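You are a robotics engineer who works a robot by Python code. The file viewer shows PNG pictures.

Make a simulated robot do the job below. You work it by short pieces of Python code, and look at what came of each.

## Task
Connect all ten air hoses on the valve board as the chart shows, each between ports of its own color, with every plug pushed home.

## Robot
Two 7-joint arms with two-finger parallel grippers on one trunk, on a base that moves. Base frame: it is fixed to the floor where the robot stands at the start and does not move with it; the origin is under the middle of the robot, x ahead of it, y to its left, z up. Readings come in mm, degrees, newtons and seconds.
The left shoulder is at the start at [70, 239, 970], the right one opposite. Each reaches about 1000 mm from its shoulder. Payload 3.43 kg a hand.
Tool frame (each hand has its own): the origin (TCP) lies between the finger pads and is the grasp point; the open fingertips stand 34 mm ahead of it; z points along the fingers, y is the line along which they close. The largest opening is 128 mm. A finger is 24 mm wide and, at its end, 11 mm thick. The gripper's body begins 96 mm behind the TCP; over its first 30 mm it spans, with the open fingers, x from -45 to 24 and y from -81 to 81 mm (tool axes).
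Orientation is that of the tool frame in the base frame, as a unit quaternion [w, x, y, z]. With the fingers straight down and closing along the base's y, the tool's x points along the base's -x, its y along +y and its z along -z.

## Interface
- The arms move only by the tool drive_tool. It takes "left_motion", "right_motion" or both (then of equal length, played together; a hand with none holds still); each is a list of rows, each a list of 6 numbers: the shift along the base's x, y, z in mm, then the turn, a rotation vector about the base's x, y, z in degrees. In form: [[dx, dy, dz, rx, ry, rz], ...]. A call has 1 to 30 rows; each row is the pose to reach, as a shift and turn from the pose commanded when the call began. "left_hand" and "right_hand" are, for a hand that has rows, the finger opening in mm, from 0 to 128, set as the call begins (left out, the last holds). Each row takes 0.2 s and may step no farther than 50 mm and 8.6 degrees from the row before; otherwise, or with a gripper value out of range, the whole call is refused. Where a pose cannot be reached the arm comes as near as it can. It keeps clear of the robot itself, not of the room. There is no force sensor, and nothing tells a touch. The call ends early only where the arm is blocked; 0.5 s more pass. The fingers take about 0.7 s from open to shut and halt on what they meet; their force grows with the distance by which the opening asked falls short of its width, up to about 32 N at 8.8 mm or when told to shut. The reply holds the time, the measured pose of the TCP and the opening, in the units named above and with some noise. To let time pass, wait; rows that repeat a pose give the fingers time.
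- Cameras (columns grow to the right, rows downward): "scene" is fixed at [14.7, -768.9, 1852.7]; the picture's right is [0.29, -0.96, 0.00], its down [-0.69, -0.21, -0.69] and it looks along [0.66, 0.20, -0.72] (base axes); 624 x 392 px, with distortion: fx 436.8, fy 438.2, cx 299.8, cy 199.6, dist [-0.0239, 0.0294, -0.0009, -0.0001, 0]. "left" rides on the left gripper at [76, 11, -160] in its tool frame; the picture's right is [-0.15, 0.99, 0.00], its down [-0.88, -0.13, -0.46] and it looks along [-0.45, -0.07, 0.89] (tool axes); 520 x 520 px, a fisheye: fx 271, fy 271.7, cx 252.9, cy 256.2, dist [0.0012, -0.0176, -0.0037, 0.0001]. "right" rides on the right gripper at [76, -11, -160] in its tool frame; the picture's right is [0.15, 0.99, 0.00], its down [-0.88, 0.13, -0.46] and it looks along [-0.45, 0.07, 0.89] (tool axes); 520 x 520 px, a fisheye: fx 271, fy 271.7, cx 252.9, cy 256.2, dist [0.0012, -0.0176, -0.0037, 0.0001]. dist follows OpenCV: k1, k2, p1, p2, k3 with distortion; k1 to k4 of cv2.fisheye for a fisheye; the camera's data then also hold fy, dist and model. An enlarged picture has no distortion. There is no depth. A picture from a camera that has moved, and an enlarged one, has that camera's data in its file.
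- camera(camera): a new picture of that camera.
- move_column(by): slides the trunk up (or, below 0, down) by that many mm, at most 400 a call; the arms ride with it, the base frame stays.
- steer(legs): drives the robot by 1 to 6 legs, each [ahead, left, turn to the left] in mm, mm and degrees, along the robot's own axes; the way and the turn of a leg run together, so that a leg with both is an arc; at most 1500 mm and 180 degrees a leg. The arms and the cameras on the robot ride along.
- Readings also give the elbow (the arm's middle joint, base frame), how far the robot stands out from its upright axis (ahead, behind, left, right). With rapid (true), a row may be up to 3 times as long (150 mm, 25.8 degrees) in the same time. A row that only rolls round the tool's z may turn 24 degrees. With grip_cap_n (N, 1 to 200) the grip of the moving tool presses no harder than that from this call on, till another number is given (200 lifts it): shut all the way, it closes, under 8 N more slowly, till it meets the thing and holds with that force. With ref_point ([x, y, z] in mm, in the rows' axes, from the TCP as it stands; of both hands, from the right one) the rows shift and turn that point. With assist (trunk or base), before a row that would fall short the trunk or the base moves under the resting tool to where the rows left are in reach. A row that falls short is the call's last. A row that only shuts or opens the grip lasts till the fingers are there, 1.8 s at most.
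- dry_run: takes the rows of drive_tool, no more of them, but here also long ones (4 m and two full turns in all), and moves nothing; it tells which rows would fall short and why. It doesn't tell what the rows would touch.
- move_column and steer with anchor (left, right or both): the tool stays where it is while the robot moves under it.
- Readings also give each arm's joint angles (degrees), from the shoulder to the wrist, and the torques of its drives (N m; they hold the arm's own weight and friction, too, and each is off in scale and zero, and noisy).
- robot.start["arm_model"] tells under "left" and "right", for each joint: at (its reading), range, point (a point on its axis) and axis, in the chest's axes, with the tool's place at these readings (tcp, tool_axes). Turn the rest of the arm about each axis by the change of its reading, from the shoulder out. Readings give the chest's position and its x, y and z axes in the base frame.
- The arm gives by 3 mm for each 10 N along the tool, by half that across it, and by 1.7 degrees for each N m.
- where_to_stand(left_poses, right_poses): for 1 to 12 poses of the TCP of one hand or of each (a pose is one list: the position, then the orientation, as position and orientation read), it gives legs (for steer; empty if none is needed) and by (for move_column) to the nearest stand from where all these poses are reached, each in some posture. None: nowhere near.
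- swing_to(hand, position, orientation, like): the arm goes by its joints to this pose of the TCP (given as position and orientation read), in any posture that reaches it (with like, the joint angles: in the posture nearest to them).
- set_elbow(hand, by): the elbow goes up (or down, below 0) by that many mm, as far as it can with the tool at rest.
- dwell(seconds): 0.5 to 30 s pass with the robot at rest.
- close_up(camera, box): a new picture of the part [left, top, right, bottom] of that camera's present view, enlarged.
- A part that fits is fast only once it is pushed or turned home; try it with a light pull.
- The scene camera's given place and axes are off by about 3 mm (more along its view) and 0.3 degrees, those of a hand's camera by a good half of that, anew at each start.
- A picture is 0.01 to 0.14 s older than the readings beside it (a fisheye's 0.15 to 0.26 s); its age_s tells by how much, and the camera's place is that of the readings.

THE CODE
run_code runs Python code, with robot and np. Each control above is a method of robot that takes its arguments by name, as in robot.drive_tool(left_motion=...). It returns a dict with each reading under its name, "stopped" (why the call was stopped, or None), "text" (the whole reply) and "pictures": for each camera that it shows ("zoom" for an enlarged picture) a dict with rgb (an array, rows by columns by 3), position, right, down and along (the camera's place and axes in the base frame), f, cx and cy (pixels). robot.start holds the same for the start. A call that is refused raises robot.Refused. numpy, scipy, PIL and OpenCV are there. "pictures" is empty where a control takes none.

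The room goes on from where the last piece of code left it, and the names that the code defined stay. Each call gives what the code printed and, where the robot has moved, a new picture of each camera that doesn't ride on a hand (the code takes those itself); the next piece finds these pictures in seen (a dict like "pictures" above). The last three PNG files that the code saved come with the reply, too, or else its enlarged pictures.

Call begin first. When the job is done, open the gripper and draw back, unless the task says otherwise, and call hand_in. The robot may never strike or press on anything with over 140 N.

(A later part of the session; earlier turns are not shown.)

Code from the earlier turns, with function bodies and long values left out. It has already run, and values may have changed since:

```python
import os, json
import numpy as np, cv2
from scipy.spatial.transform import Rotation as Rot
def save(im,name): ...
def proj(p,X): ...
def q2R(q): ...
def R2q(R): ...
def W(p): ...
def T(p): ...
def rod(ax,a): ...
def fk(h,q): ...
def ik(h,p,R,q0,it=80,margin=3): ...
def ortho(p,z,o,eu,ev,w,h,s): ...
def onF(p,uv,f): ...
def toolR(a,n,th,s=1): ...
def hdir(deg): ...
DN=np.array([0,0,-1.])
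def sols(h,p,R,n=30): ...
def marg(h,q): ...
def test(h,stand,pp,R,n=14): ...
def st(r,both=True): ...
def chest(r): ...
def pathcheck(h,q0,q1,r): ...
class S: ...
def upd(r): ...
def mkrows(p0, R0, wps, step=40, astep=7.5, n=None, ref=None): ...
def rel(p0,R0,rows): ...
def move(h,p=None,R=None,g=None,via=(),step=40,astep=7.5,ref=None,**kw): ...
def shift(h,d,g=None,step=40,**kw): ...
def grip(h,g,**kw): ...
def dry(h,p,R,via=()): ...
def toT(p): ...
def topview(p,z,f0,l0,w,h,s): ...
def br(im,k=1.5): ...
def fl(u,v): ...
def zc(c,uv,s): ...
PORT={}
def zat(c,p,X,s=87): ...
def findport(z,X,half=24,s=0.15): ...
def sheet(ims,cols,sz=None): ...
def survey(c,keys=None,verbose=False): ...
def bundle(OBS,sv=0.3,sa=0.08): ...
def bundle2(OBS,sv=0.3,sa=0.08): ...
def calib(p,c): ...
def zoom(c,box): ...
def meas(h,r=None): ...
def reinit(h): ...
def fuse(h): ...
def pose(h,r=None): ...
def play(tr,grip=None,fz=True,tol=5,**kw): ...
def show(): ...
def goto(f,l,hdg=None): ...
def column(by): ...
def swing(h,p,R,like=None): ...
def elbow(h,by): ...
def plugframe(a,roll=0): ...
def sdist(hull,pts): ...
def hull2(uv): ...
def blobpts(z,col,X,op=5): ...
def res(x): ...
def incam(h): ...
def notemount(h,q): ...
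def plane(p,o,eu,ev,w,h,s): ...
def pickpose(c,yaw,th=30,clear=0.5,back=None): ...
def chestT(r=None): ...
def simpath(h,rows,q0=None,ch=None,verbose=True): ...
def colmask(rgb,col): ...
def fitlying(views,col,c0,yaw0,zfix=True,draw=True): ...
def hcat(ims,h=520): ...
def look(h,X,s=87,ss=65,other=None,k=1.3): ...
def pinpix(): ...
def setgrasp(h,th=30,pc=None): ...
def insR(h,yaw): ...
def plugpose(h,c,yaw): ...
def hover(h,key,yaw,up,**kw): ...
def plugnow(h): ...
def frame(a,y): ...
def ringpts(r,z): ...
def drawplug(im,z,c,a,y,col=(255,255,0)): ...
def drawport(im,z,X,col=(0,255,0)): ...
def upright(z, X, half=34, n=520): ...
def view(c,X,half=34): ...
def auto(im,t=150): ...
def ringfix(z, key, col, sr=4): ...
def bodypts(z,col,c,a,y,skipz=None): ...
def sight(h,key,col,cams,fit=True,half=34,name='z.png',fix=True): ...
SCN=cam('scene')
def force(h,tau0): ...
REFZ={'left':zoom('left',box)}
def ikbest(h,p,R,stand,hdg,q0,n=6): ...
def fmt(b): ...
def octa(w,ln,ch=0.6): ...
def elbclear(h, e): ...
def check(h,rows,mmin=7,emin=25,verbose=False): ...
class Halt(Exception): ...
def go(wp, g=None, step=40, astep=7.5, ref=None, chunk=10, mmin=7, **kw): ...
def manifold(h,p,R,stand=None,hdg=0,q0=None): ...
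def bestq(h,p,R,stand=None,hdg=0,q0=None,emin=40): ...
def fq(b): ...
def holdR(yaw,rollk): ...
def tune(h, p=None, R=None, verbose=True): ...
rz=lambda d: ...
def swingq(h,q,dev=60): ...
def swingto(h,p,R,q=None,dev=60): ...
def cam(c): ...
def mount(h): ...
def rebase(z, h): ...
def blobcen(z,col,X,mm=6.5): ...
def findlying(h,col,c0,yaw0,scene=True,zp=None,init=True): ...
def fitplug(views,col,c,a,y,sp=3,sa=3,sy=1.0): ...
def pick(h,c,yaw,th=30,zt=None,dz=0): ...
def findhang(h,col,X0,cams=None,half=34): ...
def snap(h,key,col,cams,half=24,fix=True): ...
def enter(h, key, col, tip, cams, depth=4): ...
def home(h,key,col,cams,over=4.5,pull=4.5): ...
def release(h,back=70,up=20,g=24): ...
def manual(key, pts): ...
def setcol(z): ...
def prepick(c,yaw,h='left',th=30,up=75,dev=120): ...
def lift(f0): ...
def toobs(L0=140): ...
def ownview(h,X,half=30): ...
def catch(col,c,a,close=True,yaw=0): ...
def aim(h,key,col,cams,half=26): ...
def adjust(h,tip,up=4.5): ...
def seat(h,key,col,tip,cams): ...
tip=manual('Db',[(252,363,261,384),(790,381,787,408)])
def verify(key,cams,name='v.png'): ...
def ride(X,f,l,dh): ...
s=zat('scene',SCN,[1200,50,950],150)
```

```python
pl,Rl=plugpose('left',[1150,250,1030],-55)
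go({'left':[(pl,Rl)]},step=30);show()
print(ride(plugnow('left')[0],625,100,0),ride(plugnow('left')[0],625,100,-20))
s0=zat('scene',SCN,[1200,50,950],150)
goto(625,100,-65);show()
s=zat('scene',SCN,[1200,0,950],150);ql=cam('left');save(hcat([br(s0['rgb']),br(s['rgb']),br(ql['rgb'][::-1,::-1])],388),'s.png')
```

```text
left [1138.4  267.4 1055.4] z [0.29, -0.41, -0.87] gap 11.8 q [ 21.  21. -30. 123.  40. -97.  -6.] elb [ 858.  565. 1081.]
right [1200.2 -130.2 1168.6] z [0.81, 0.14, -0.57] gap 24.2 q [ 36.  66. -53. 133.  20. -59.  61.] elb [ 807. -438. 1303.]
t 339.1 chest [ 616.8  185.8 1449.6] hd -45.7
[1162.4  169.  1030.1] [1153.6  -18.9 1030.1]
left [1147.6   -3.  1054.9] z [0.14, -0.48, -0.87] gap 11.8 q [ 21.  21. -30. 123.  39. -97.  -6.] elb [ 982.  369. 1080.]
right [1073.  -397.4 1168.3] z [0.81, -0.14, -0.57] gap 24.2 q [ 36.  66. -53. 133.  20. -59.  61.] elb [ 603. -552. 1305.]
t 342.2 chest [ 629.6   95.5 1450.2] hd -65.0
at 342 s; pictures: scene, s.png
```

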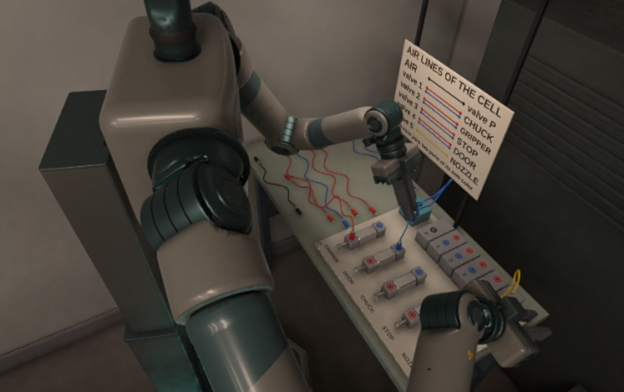

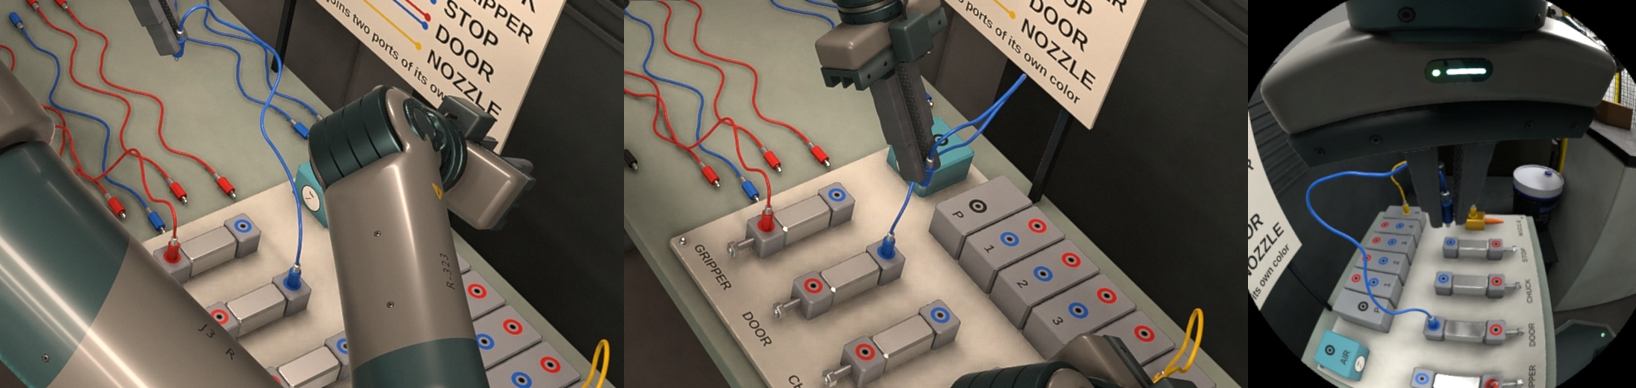

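```python
Rr=toolR(DN,hdir(25),45)
o=simpath('right',mkrows(*pose('right'),[(np.array([1070,-380,980.]),Rr)],step=80,astep=20))
go({'right':[([1070,-380,980],Rr)]},g={'right':128},mmin=5)
pl,Rl=plugpose('left',PORT['4b']+[0,0,22+7],-70)
go({'left':[plugpose('left',[1180,-150,1010],-70),(pl+[0,0,70],Rl)]},step=30);show()
go({'left':[(pl,Rl)]},step=15);show()
s=zat('scene',SCN,[1250,-100,950],130);save(br(s['rgb']),'s.png')
aim('left','4b','b',['left','right','scene'])
```

```text
True [ 35.  68. -59. 125.  25. -43.  49.] [ 593. -555. 1305.]
True [ 39.  67. -69. 115.  36. -30.  31.] [ 605. -555. 1304.]
True [ 50.  64. -87. 104.  59. -18.   4.] [ 642. -556. 1311.]
left [1303.5 -173.7  966.3] z [0.17, -0.47, -0.87] gap 11.8 q [ 39.   3. -36.  70.  33. -73. -17.] elb [1051.  202. 1136.]
right [1070.3 -377.2  981.8] z [0.64, 0.3, -0.7] gap 127.4 q [ 49.  64. -85. 105.  58. -19.   5.] elb [ 640. -556. 1311.]
t 347.3 chest [ 628.1   94.4 1452.1] hd -65.0
left [1303.5 -175.9  898.7] z [0.17, -0.47, -0.87] gap 11.8 q [ 38.   1. -37.  60.  33. -62. -22.] elb [1035.  191. 1128.]
right [1070.3 -377.2  981.6] z [0.64, 0.3, -0.7] gap 127.4 q [ 49.  64. -85. 105.  58. -19.   5.] elb [ 639. -555. 1308.]
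t 348.9 chest [ 628.    94.4 1452.1] hd -65.0
left ring 0.72 hole px [245. 395.]
right ring 0.78 hole px [265. 419.]
scene ring 0.64 hole px [261. 366.]
cmd tip [ 0.5 -0.1  7.6]
at 349 s; pictures: scene, s.png, z.png
```

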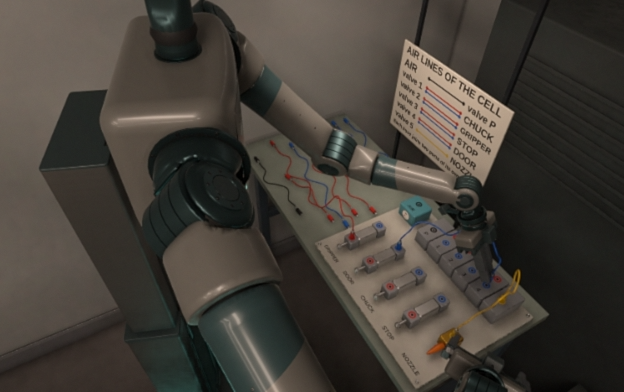

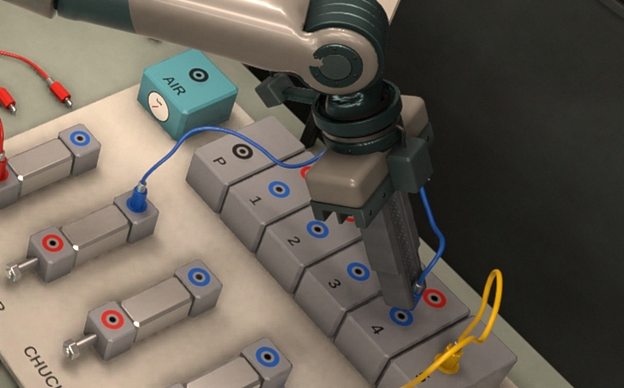

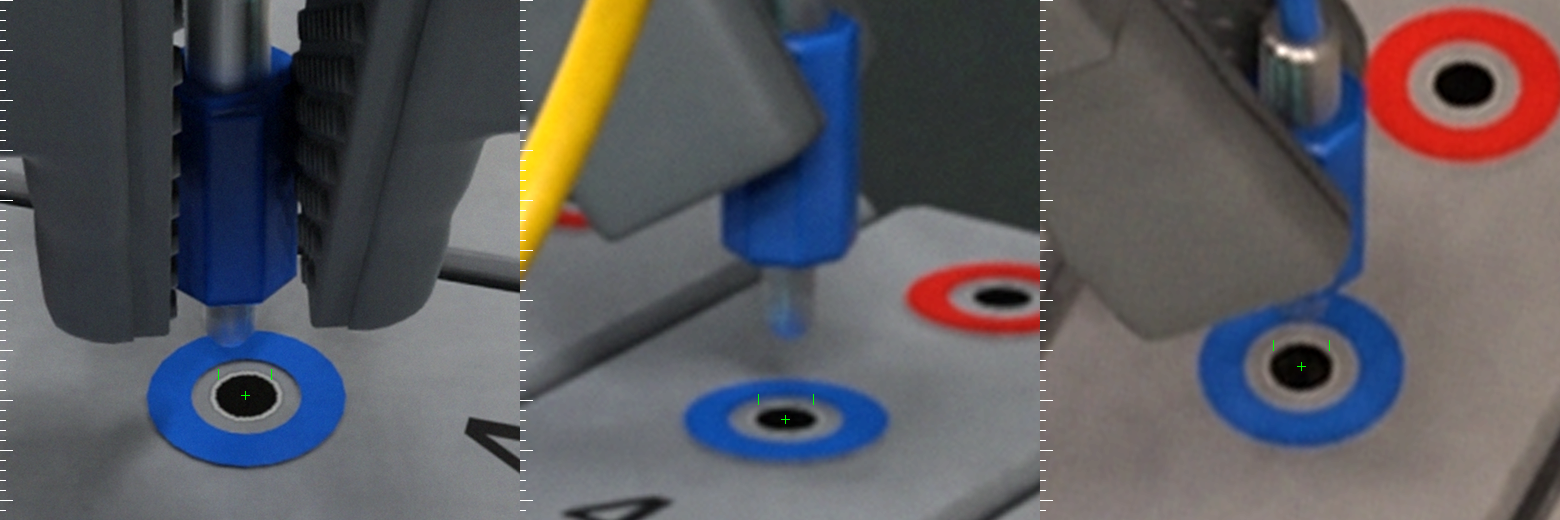

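```python
tip=manual('4b',[(230,348,245,395),(788,338,785,419),None])
seat('left','4b','b',tip,['left','right'])
```

```text
tip [1.4 0.9 8.1] [0.28, 0.28]
enter: meas-cmd [-0.3  1.2  3.4] force [-2.7 -1.2 -4.7]
push: meas-cmd [1.4 1.7 7.4] force [  1.   -5.  -15.3] gap 11.8
pull: meas-cmd [ 1.5  1.2 -2.9] moved [ 0.1 -0.5  0.2] force [-2.6 -1.7 -0.1]
face in tool [ 1.3 -0.8 44.3] expected [ 0.4 -0.  42.4]
at 354 s; pictures: scene, e.png, z.png
```

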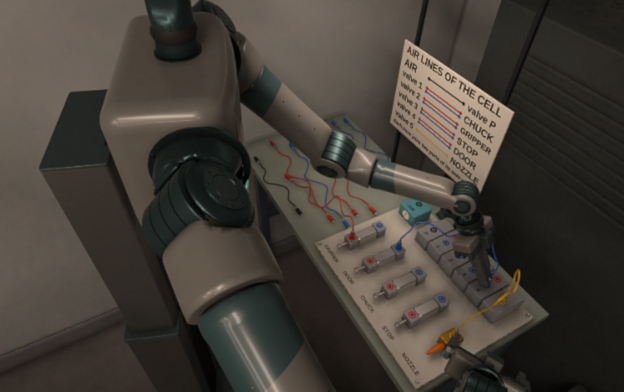

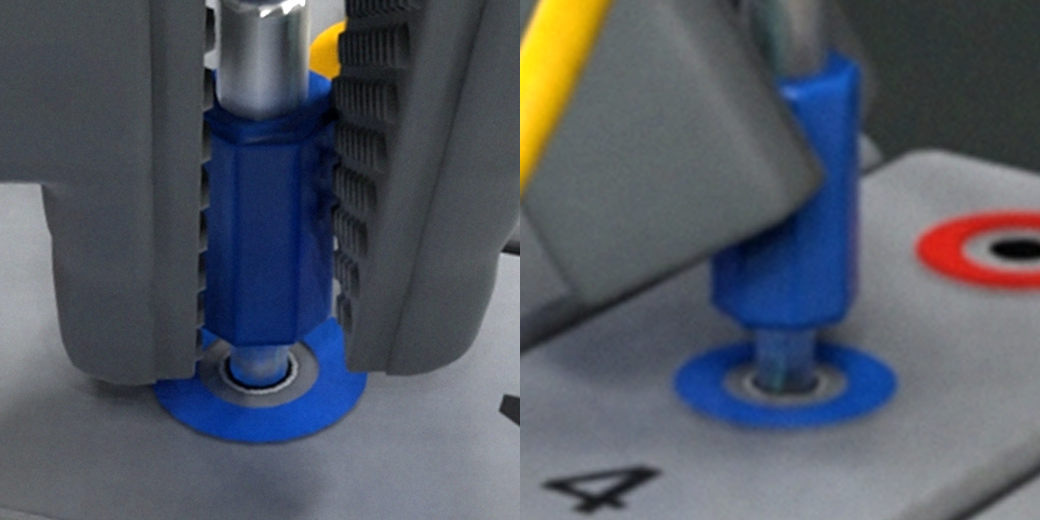

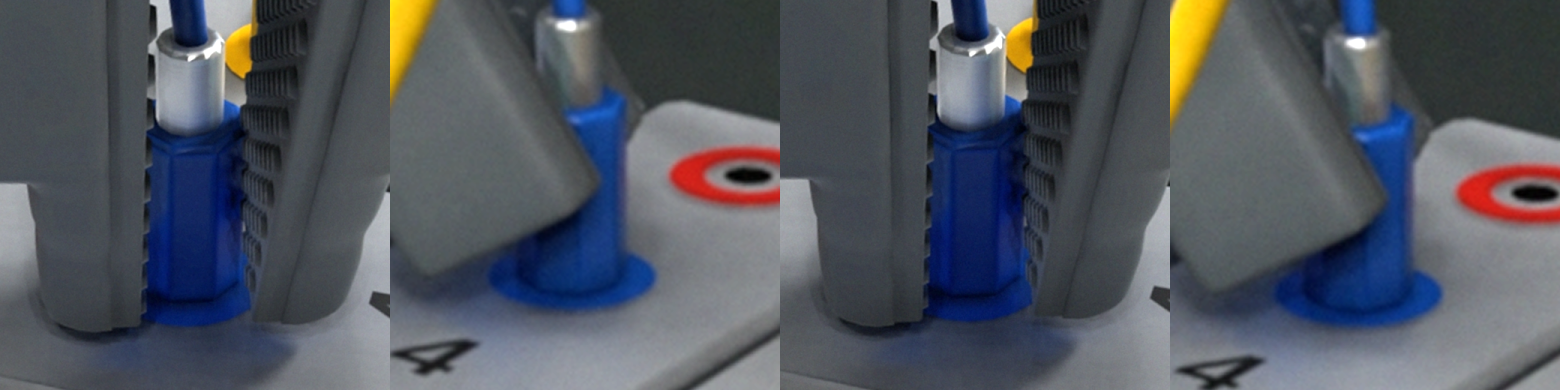

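```python
def pulltest(h,up=7.5):
    p,R=pose(h);m0=meas(h)[0];go({h:[(p+[0,0,up],R)]},step=3,fz=False,tol=14)
    print('pull2: moved',meas(h)[0]-m0,'force',force(h,S.tau0));go({h:[(p,R)]},step=3,fz=False,tol=14)
pulltest('left',8)
release('left',back=110,up=40);verify('4b',['left','right'])
go({'left':[([1220,0,1130],toolR(DN,hdir(-70),45))]});show()
s=zat('scene',SCN,[1250,-100,950],130);qr=cam('right');ql=cam('left');save(hcat([br(s['rgb']),br(ql['rgb'][::-1,::-1],1.3),br(qr['rgb'][::-1,::-1],1.3)]),'s.png')
```

```text
pull2: moved [-0.8 -1.4  0.5] force [-5.5  1.2  9.4]
left [1222.     1.6 1132.3] z [0.24, -0.66, -0.71] gap 23.7 q [ 24.  23. -20. 121.  47. -86.  -8.] elb [1005.  385. 1098.]
right [1072.2 -378.7  980.2] z [0.64, 0.3, -0.7] gap 127.4 q [ 49.  64. -85. 105.  59. -19.   5.] elb [ 638. -556. 1310.]
t 360.6 chest [ 629.7   96.2 1450.1] hd -65.0
at 361 s; pictures: scene, v.png, s.png
```

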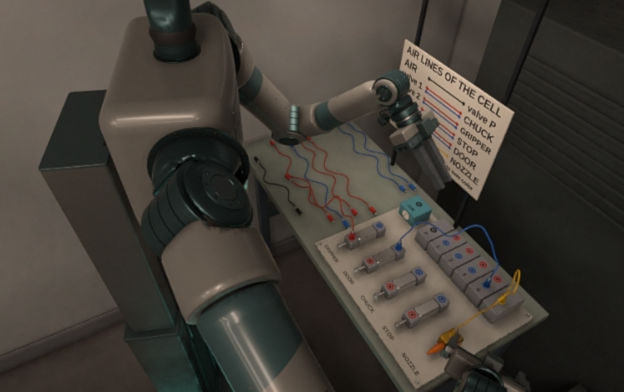

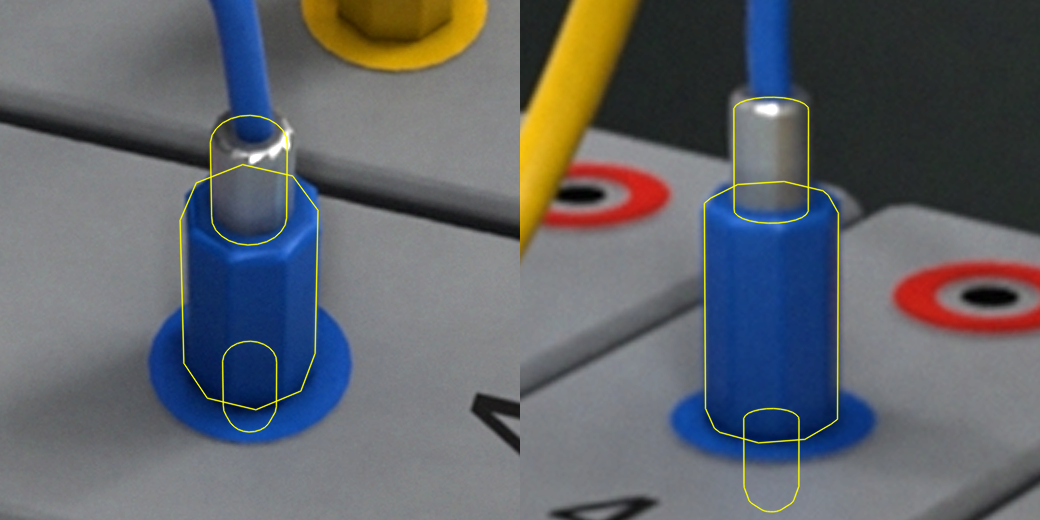

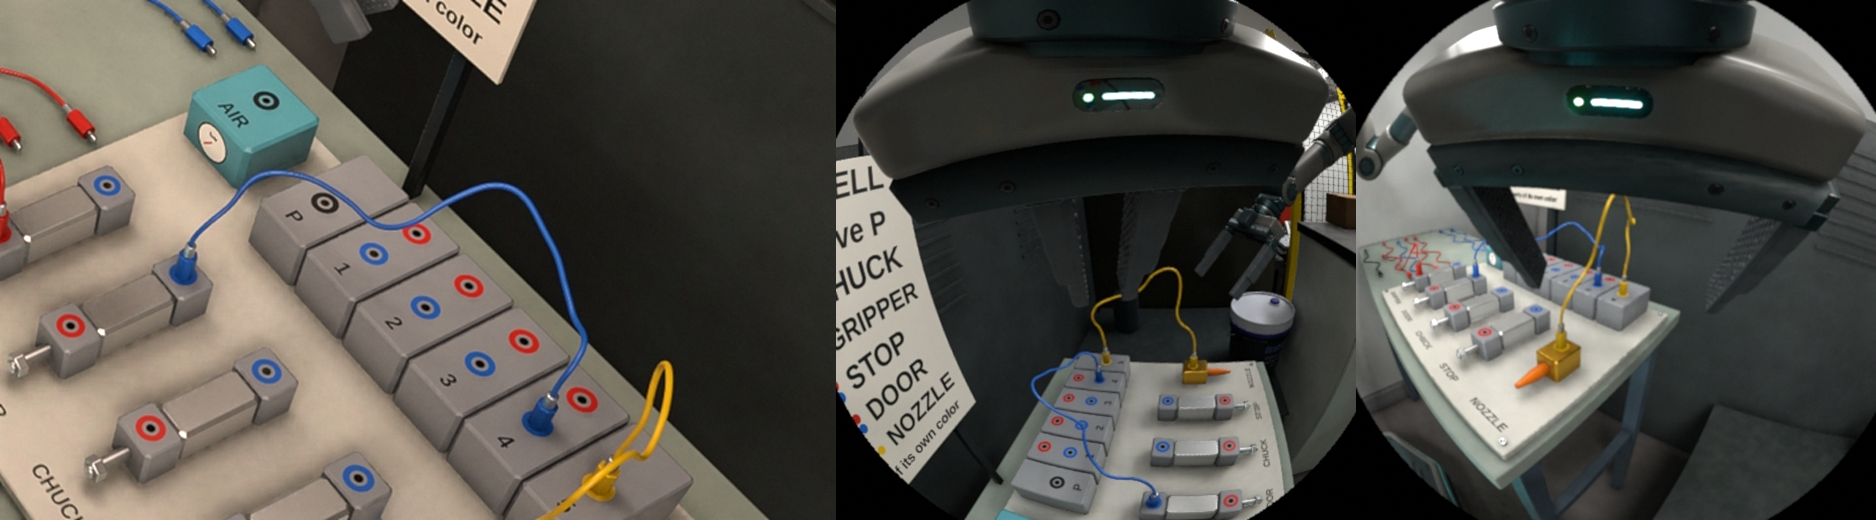

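```python
lib16=r'''
def hosemask(rgb,col):
    im=rgb.astype(float);r,g,b=im[...,0],im[...,1],im[...,2]
    if col=='r': return (r>1.6*g+6)&(r>1.6*b+6)
    if col=='b': return (b>1.5*r+5)&(b>1.18*g+3)
    if col=='y': return (r>1.9*b+8)&(g>1.5*b+5)&(g>0.55*r)
def carve(views,col,lo=(1000,-330,850),hi=(1450,250,1120),s=3.,tolmm=2.0):
    g=np.stack(np.meshgrid(*[np.arange(a,b,s) for a,b in zip(lo,hi)],indexing='ij'),-1).reshape(-1,3).astype(np.float32)
    for v in views:
        m=hosemask(v['rgb'],col).astype(np.uint8);dt=cv2.distanceTransform(1-m,cv2.DIST_L2,3);uv=proj(v,g);H,Wd=m.shape
        d=np.linalg.norm(g-v['position'],axis=1);ins=(uv[:,0]>=0)&(uv[:,0]<Wd-1)&(uv[:,1]>=0)&(uv[:,1]<H-1)
        ok=np.zeros(len(g),bool);i=np.round(uv[ins]).astype(int);ok[ins]=dt[i[:,1],i[:,0]]<tolmm*v['f']/d[ins]
        g=g[ok]
    return g
def plot3(pts,name='p.png'):
    import matplotlib
    im=np.full((520,640+520,3),255,np.uint8)
    for k,p in PORT.items():
        c=(int(280-p[1]),int(1480-p[0]));cv2.circle(im,c,10,(120,120,120),1);cv2.putText(im,k,(c[0]+11,c[1]+4),0,0.4,(0,0,0),1)
    for col,g in pts.items():
        for p in g[np.argsort(g[:,2])]:
            t=np.clip((p[2]-850)/220,0,1);cc=tuple(int(x) for x in cv2.applyColorMap(np.uint8([[255*t]]),cv2.COLORMAP_JET)[0,0][::-1])
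            cv2.circle(im,(int(280-p[1]),int(1480-p[0])),2,cc,-1)
            cv2.circle(im,(int(640+(280-p[1])*.8),int(400-(p[2]-800))),1,{'r':(255,0,0),'b':(0,0,255),'y':(200,160,0)}[col],-1)
    for z in range(850,1101,50):
        cv2.putText(im,str(z),(642,400-(z-800)),0,0.4,(0,0,0),1)
        t=np.clip((z-850)/220,0,1);cv2.circle(im,(630,400-(z-800)),5,tuple(int(x) for x in cv2.applyColorMap(np.uint8([[255*t]]),cv2.COLORMAP_JET)[0,0][::-1]),-1)
    save(im,name)
'''
lib16=lib16.replace("    import matplotlib\n","")
open('lib16.py','w').write(lib16); exec(lib16)
X=np.array([1260,-90,900.]);vl=zat('left',ql,X,220);vr=zat('right',qr,X,220)
plot3({'b':carve([s,vl],'b',tolmm=1.2)})
```

```text
at 361 s; pictures: p.png
```

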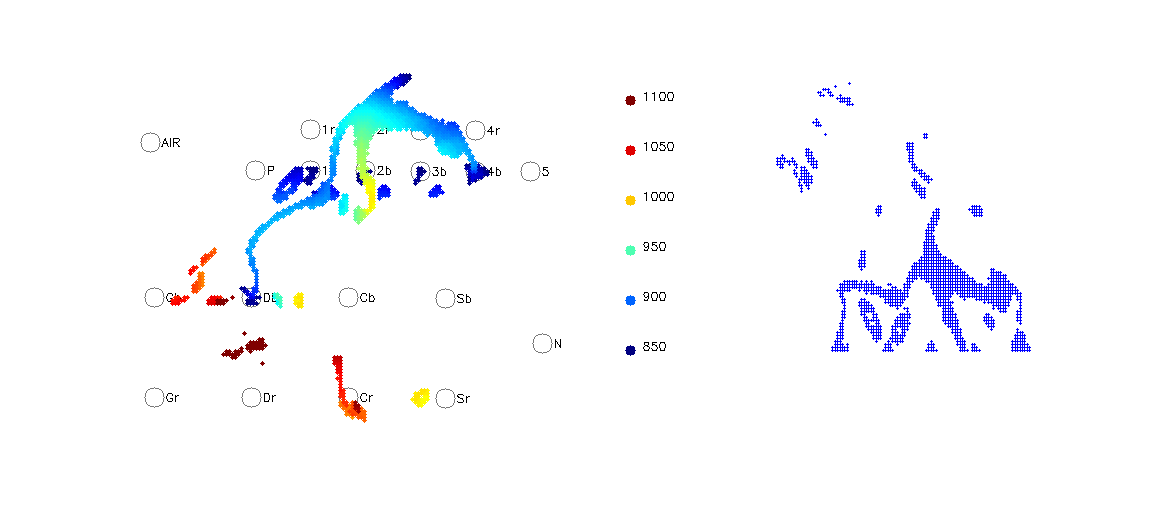

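```python
def ride(X,f,l,hdg):
    x,y,a=S.r['robot x, y, heading'];b=T([x,y,0]);Rz=Rot.from_euler('z',hdg-a,degrees=True).as_matrix()
    return Rz@(np.array(X,float)-b)+[f,l,0]
def goto2(f,l,hdg):
    # turn first, then slide; checks where the elbows end
    for h in ('left','right'):
        e=ride(T(S.r[h+'_elbow']),f,l,hdg)
        if elbclear(h,e)<40: print('base move refused',h,e);raise Halt()
    a=S.r['robot x, y, heading'][2]
    if abs(hdg-a)>1.5:
        r=upd(robot.steer(legs=[[0,0,hdg-a]]))
        if r['stopped']: print('!!',r['stopped']);raise Halt()
    goto(f,l)
go({'right':[([1130,-400,1230],toolR(DN,hdir(-10),72))]},g={'right':40},mmin=5);show()
elbow('left',-25)
goto2(615,190,-45.5);show()
```

```text
left [1221.7    1.4 1132.6] z [0.24, -0.66, -0.71] gap 23.7 q [ 24.  23. -20. 121.  47. -86.  -8.] elb [1005.  385. 1098.]
right [1131.9 -401.3 1229.5] z [0.93, -0.16, -0.32] gap 40.3 q [ 30.  58. -41. 130.   7. -54.  60.] elb [ 622. -530. 1251.]
t 362.8 chest [ 629.5   96.  1450. ] hd -65.0
left [1209.9  305.  1131.8] z [0.45, -0.54, -0.71] gap 23.7 q [ 21.  15. -12. 121.  43. -94. -16.] elb [ 867.  537. 1078.]
right [1262.  -105.2 1228.9] z [0.93, 0.17, -0.31] gap 40.3 q [ 30.  58. -41. 130.   7. -54.  60.] elb [ 831. -400. 1253.]
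t 367.5 chest [ 620.1  191.  1451.5] hd -45.2
at 367 s; pictures: scene
```

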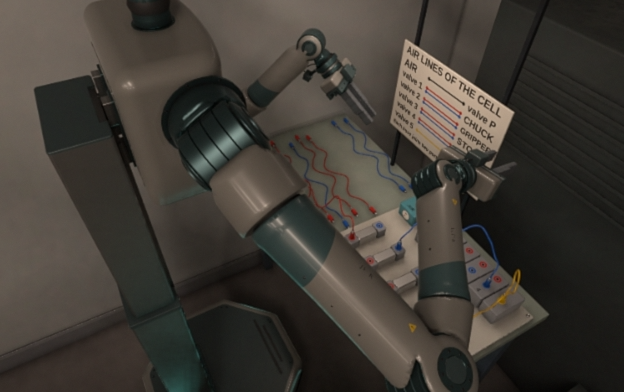

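```python
def approach(c,yaw,col,zt=None):
    if zt: setcol(zt)
    pre,R,q=prepick(c,yaw)
    swingto('left',pre,R,q,dev=70);grip('left',24)
    go({'left':[(pre+hdir(yaw)*10+[0,0,-35],R)]});show()
    return findlying('left',col,c,yaw)
c,yaw=approach([1229,216],-90,'r',1385)
```

```text
m=25 q=[ 24.   7.  -5.  70.  68. -90.  95.] elb=[ 891.  480. 1009.] | at plug m=25 q=[ 26.   2.  -2.  55.  63. -85.  82.] elb=[ 902.  446. 1012.]
left [1225.8  257.7  846.9] z [-0.0, -0.87, -0.5] gap 23.7 q [ 24.   5.  -4.  65.  67. -88.  89.] elb [ 887.  470. 1010.]
right [1261.8 -103.3 1163.5] z [0.93, 0.17, -0.32] gap 40.3 q [ 30.  58. -41. 130.   7. -54.  60.] elb [ 827. -402. 1185.]
t 373.1 chest [ 620.2  191.6 1384.8] hd -45.2
plug [1228.9  216.   785.5] -89.3
at 373 s; pictures: scene, z.png
```

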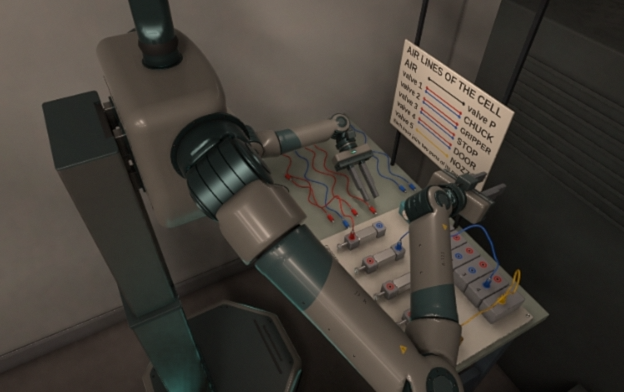

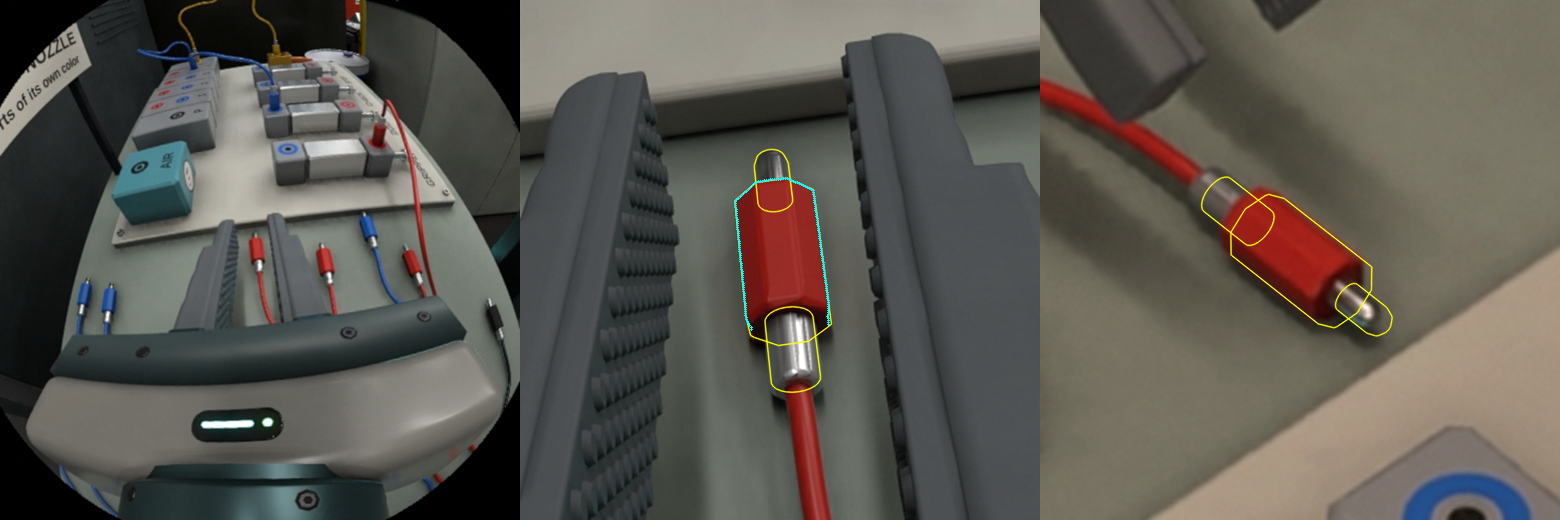

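```python
def picklift(c,yaw):
    z1=pick('left',c,yaw)
    save(hcat([auto(REFZ['left']['rgb']),auto(z1['rgb'])],300),'g.png')
    if not 11<S.r['left_finger_gap']<13: raise Halt()
    lift(c[0])
def tohang(col,hold=(-80,50),z=1330):
    toobs()
    go({'left':[([1270,100,z],holdR(*hold))]},step=14)
    upd(robot.dwell(seconds=3));show()
    return findhang('right',col,[1278,150,890])
picklift(c+[0,0.5,0],-90)
c,a=tohang('r')
```

```text
gap 11.5 pc [-5.6  0.  32. ]
left [1287.4  308.4 1332.3] z [0.7, -0.67, -0.25] gap 11.5 q [ 32.   9.  -1. 122.  48. -81. 103.] elb [ 937.  495. 1108.]
right [1261.5 -103.1 1227.6] z [0.94, 0.16, -0.31] gap 40.3 q [ 30.  58. -41. 130.   7. -54.  60.] elb [ 824. -400. 1252.]
t 383.9 chest [ 620.4  191.1 1448.7] hd -45.2
left [1270.1  101.1 1330.5] z [0.53, -0.79, -0.32] gap 11.5 q [ 37.  -8. -17. 114.  38. -83. 111.] elb [ 964.  366. 1133.]
right [1190.1  140.   960.5] z [0.5, 0.01, -0.87] gap 50.6 q [ 36.  21. -67. 107.  14. -90.  68.] elb [ 940. -172. 1126.]
t 396.0 chest [ 620.7  191.9 1448.9] hd -45.2
tri [1279.3  157.6  888.2] [0.82, 0.82]
[1286.5  160.4  881.5] [  4.4   2.5 -57.1]
at 397 s; pictures: scene, g.png, s.png, z.png
```

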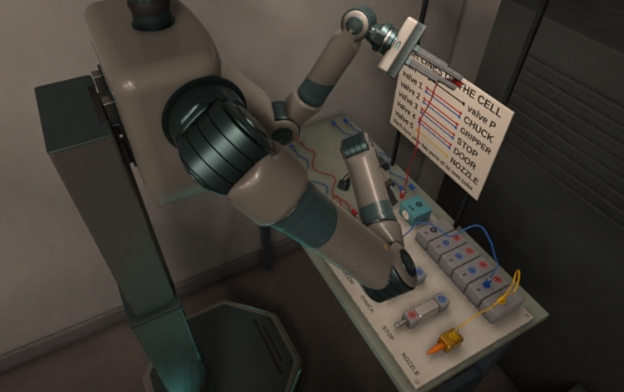

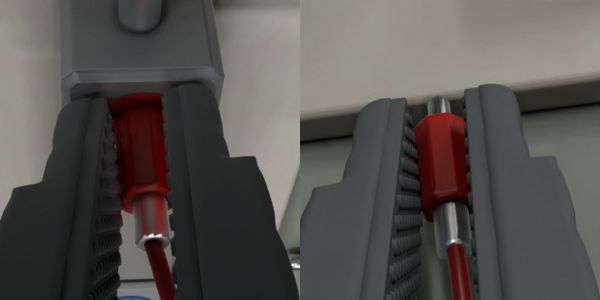

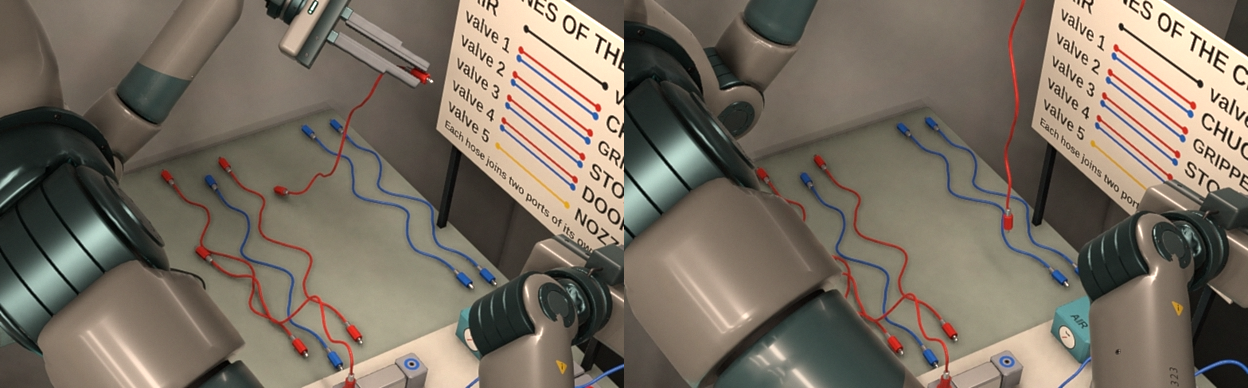

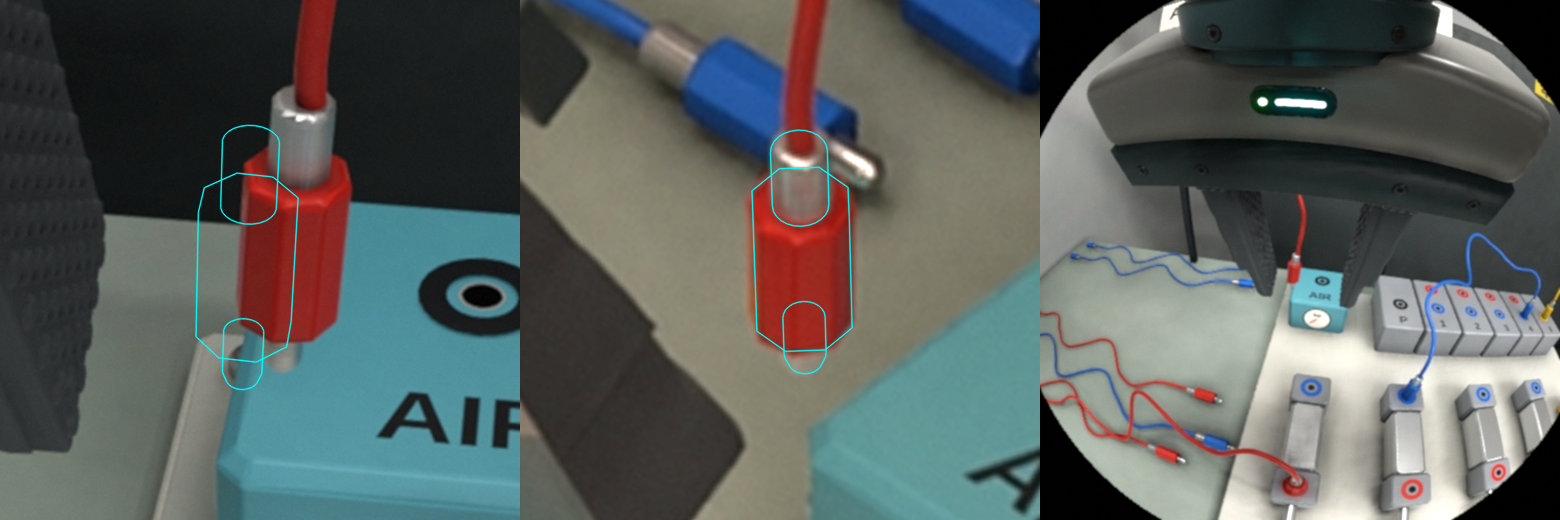

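```python
def settle(col,X0,n=8):
    q=cam('right');last=None;h=[]
    for i in range(n):
        upd(robot.dwell(seconds=0.9 if i else 2));z=zat('right',q,X0,110);u=blobcen(z,col,np.array(X0,float));h.append(u.round(1).tolist())
        if i>=2 and np.ptp(h[-3:],axis=0).max()<2: break
    print(h)
settle('r',np.array([1279,155,888.]))
c,a=findhang('right','r',[1279,155,888])
```

```text
[[233.2, 262.4], [233.2, 262.5], [233.2, 262.5]]
tri [1276.4  149.   890.1] [0.04, 0.04]
[1276.4  148.8  893.4] [  5.4   3.4 -56.9]
at 401 s; pictures: scene, z.png
```

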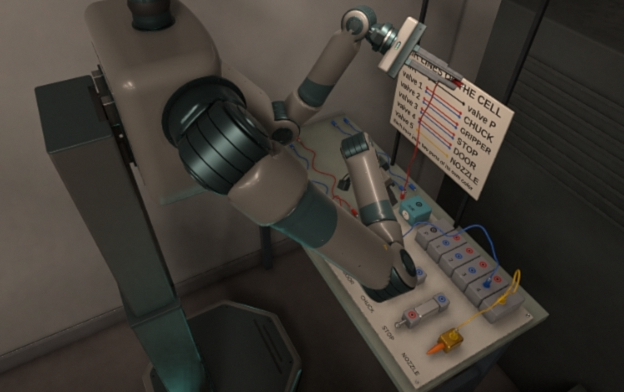

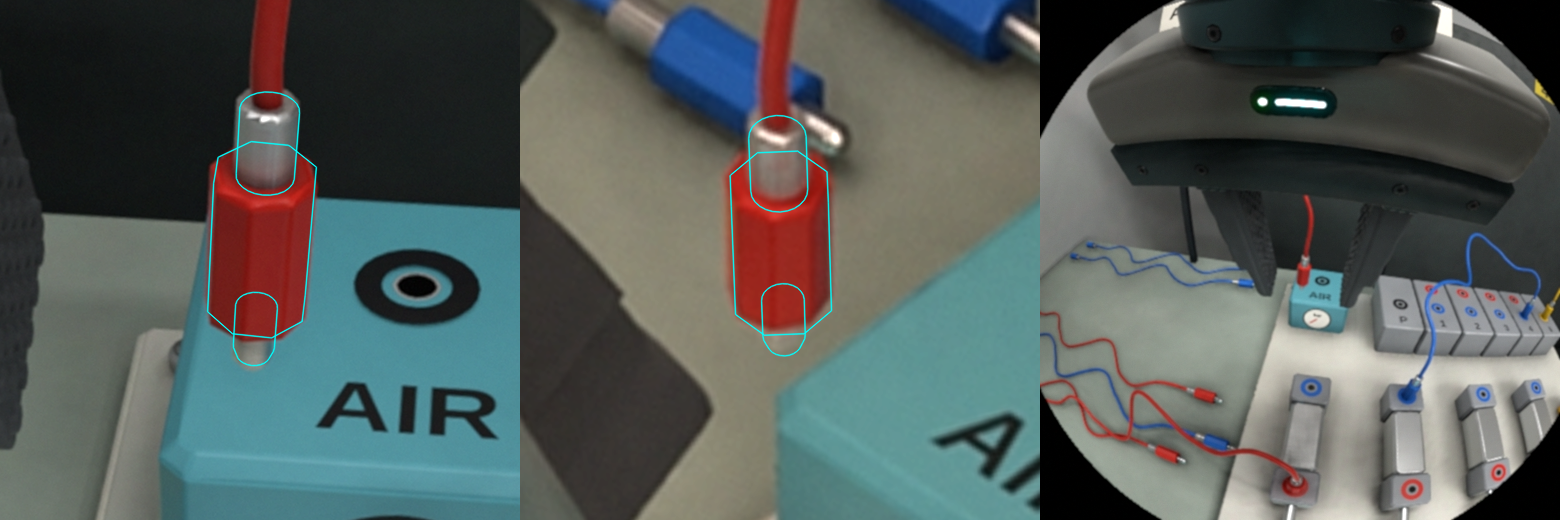

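```python
def tohang(col,hold=(-80,50),z=1330):
    toobs()
    go({'left':[([1270,100,z],holdR(*hold))]},step=14)
    upd(robot.dwell(seconds=4));settle(col,np.array([1278,150,890.]))
    return findhang('right',col,[1278,150,890])
def axis(f,l): a=np.array([np.radians(f),np.radians(l),-1]);return a/np.linalg.norm(a)
catch('r',c,axis(3.8,3.3))
```

```text
shift [1.5 0.7 0.2]
gap 12.5
at 407 s; pictures: scene, z.png
```

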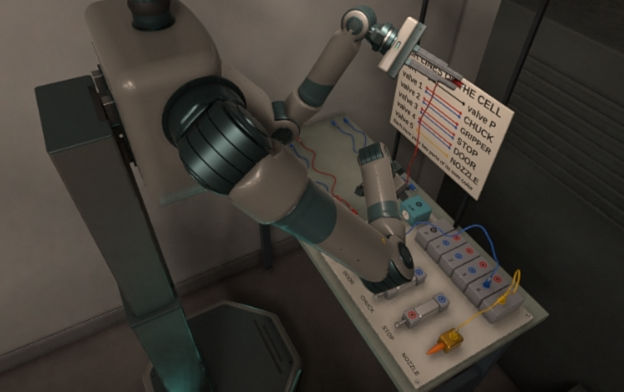

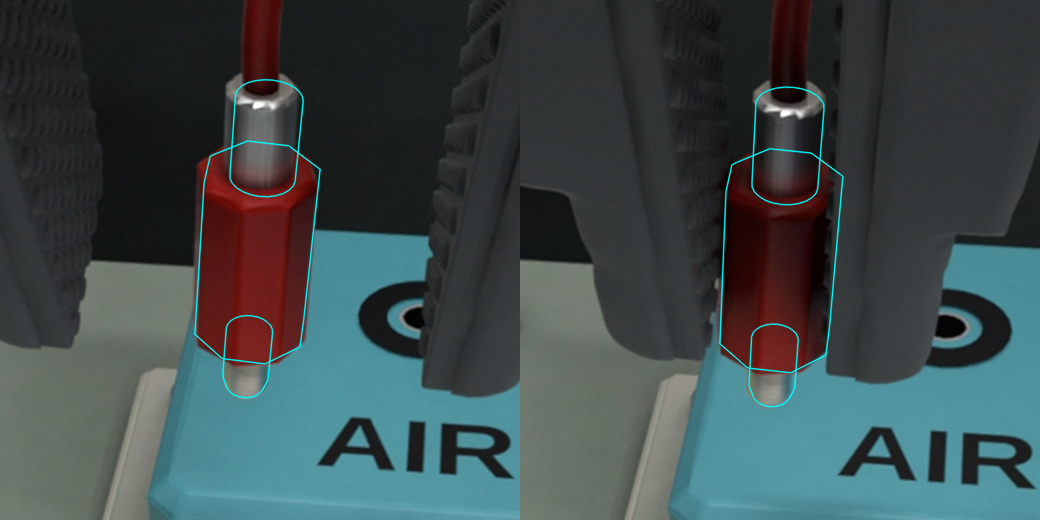

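```python
def carry(pr_c,yr,pl_c,yl):
    go({'left':[([1260,200,1230],holdR(-80,50))]},step=20)
    go({'right':[(pose('right')[0]+[0,-20,50],pose('right')[1])]})
    go({'left':[plugpose('left',pl_c,yl)],'right':[plugpose('right',pr_c,yr)]},ref=dict(S.pc),step=30);show()
carry([1270,-50,1040],20,[1200,200,1090],-55)
goto2(622,130,-45.5);setcol(1405)
go({'left':[plugpose('left',[1200,-10,1010],-22)],'right':[plugpose('right',PORT['4r']+[5,-5,130],55)]},ref=dict(S.pc),step=25);show()
s=zat('scene',SCN,[1280,-150,950],130);qr=cam('right');ql=cam('left');save(hcat([br(s['rgb']),br(ql['rgb'][::-1,::-1],1.3),br(qr['rgb'][::-1,::-1],1.3)]),'s.png')
```

```text
left [1187.   216.2 1114.7] z [0.28, -0.41, -0.87] gap 11.5 q [ 44.  24. -51. 117.  49. -89.  12.] elb [ 980.  586. 1178.]
right [1254.3  -55.5 1070.1] z [0.47, 0.17, -0.86] gap 12.4 q [ 47.  49. -60. 112.  46. -71.  36.] elb [ 918. -350. 1257.]
t 415.6 chest [ 621.5  191.5 1450.7] hd -45.2
left [1180.9   -1.3 1033.4] z [0.47, -0.19, -0.86] gap 11.5 q [  40.   -0.  -61.  106.   15. -101.   46.] elb [ 981.  334. 1086.]
right [1344.6 -214.6  996.8] z [0.29, 0.41, -0.86] gap 12.4 q [ 54.  48. -60.  77.  84. -61. -37.] elb [ 949. -410. 1238.]
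t 421.6 chest [ 628.6  125.  1406.6] hd -45.3
at 422 s; pictures: scene, s.png
```

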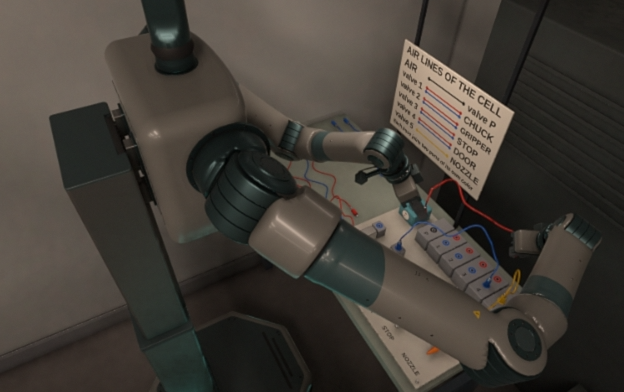

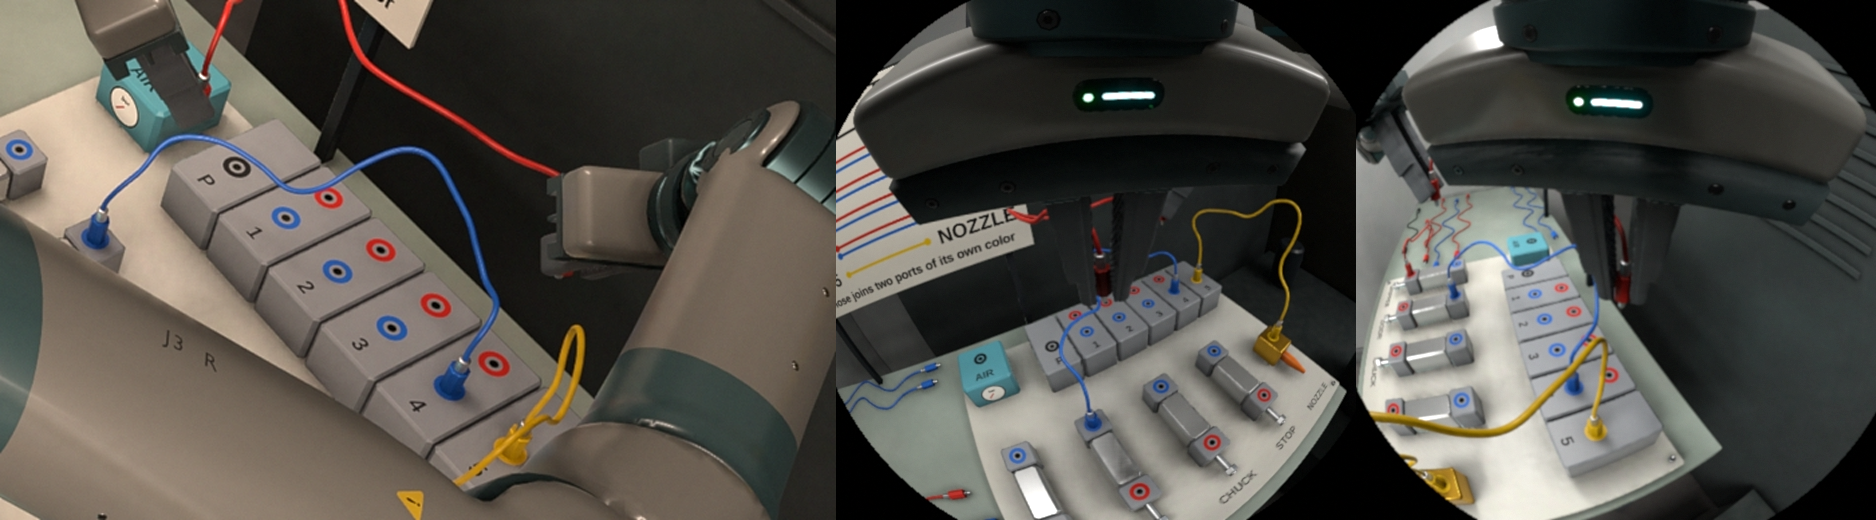

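```python
def overview(X=(1280,-150,950),s=130):
    sz=zat('scene',SCN,X,s);qr=cam('right');ql=cam('left');save(hcat([br(sz['rgb']),br(ql['rgb'][::-1,::-1],1.3),br(qr['rgb'][::-1,::-1],1.3)]),'s.png')
go({'right':[plugpose('right',PORT['4r']+[0,0,22+8],55)]},step=12);show()
overview();aim('right','4r','r',['right','left'])
```

```text
left [1181.4   -0.9 1033.1] z [0.47, -0.19, -0.86] gap 11.5 q [  40.   -0.  -61.  106.   15. -101.   46.] elb [ 981.  336. 1089.]
right [1338.3 -209.9  898.9] z [0.29, 0.4, -0.87] gap 12.4 q [ 47.  43. -60.  68.  83. -54. -44.] elb [ 949. -383. 1192.]
t 423.9 chest [ 628.6  125.4 1406.6] hd -45.3
right ring 0.51 hole px [256. 389.]
left ring 0.53 hole px [255. 398.]
cmd tip [-0.4  0.   7.9]
at 424 s; pictures: scene, s.png, z.png
```

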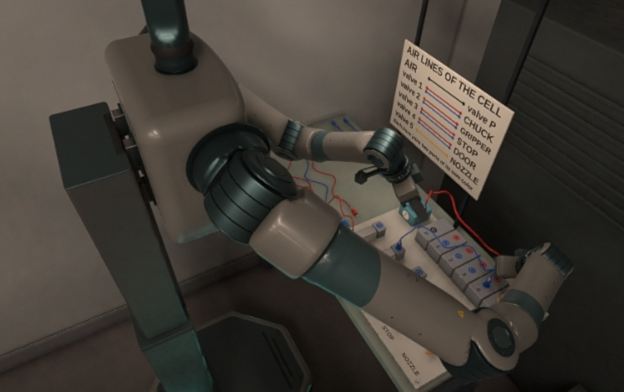

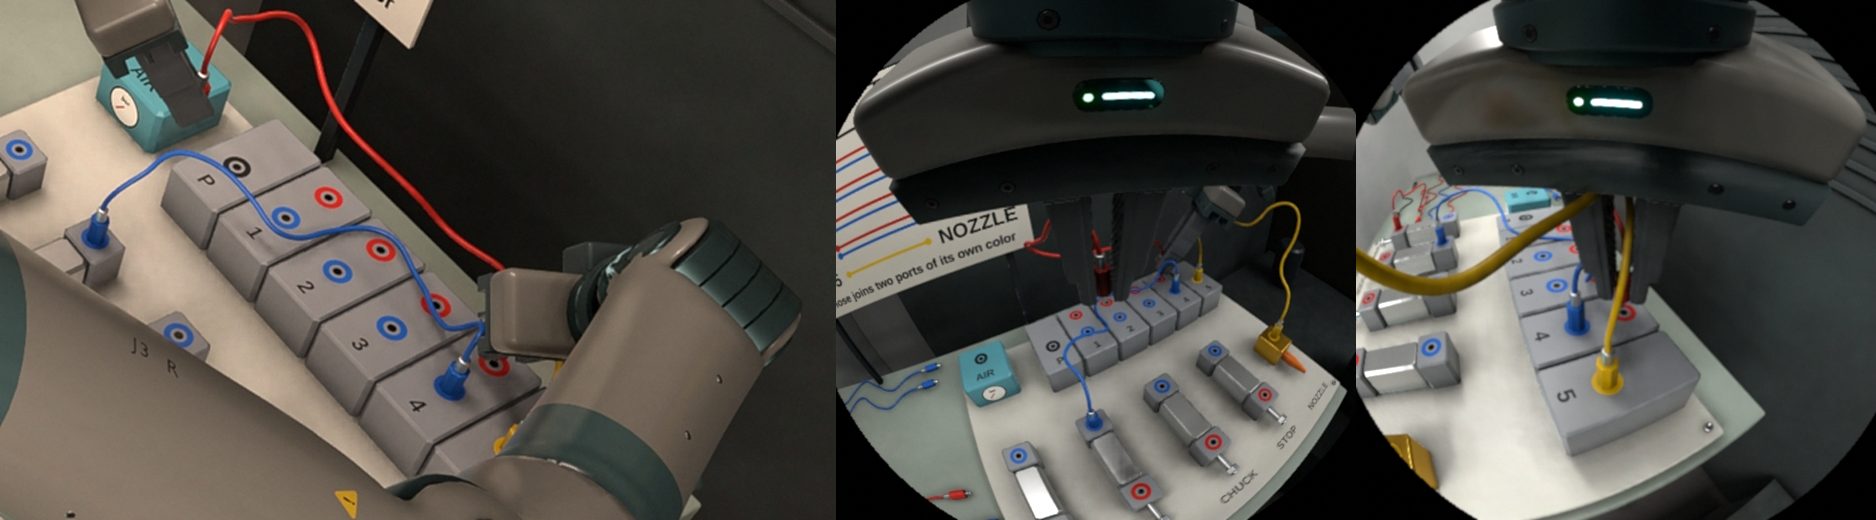

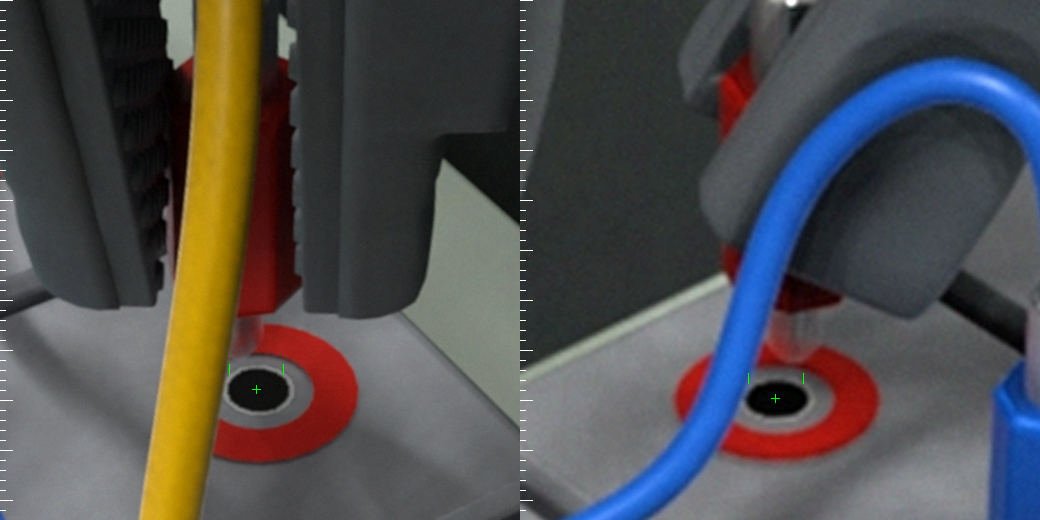

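```python
tip=manual('4r',[(237,358,257,389),(793,365,776,398)])
adjust('right',tip,4);aim('right','4r','r',['right','left'])
```

```text
tip [-2.5  0.1  6.3] [0.18, 0.18]
right ring 0.55 hole px [256. 373.]
left ring 0.68 hole px [256. 399.]
cmd tip [ 2.1 -0.   5.6]
at 425 s; pictures: scene, z.png
```

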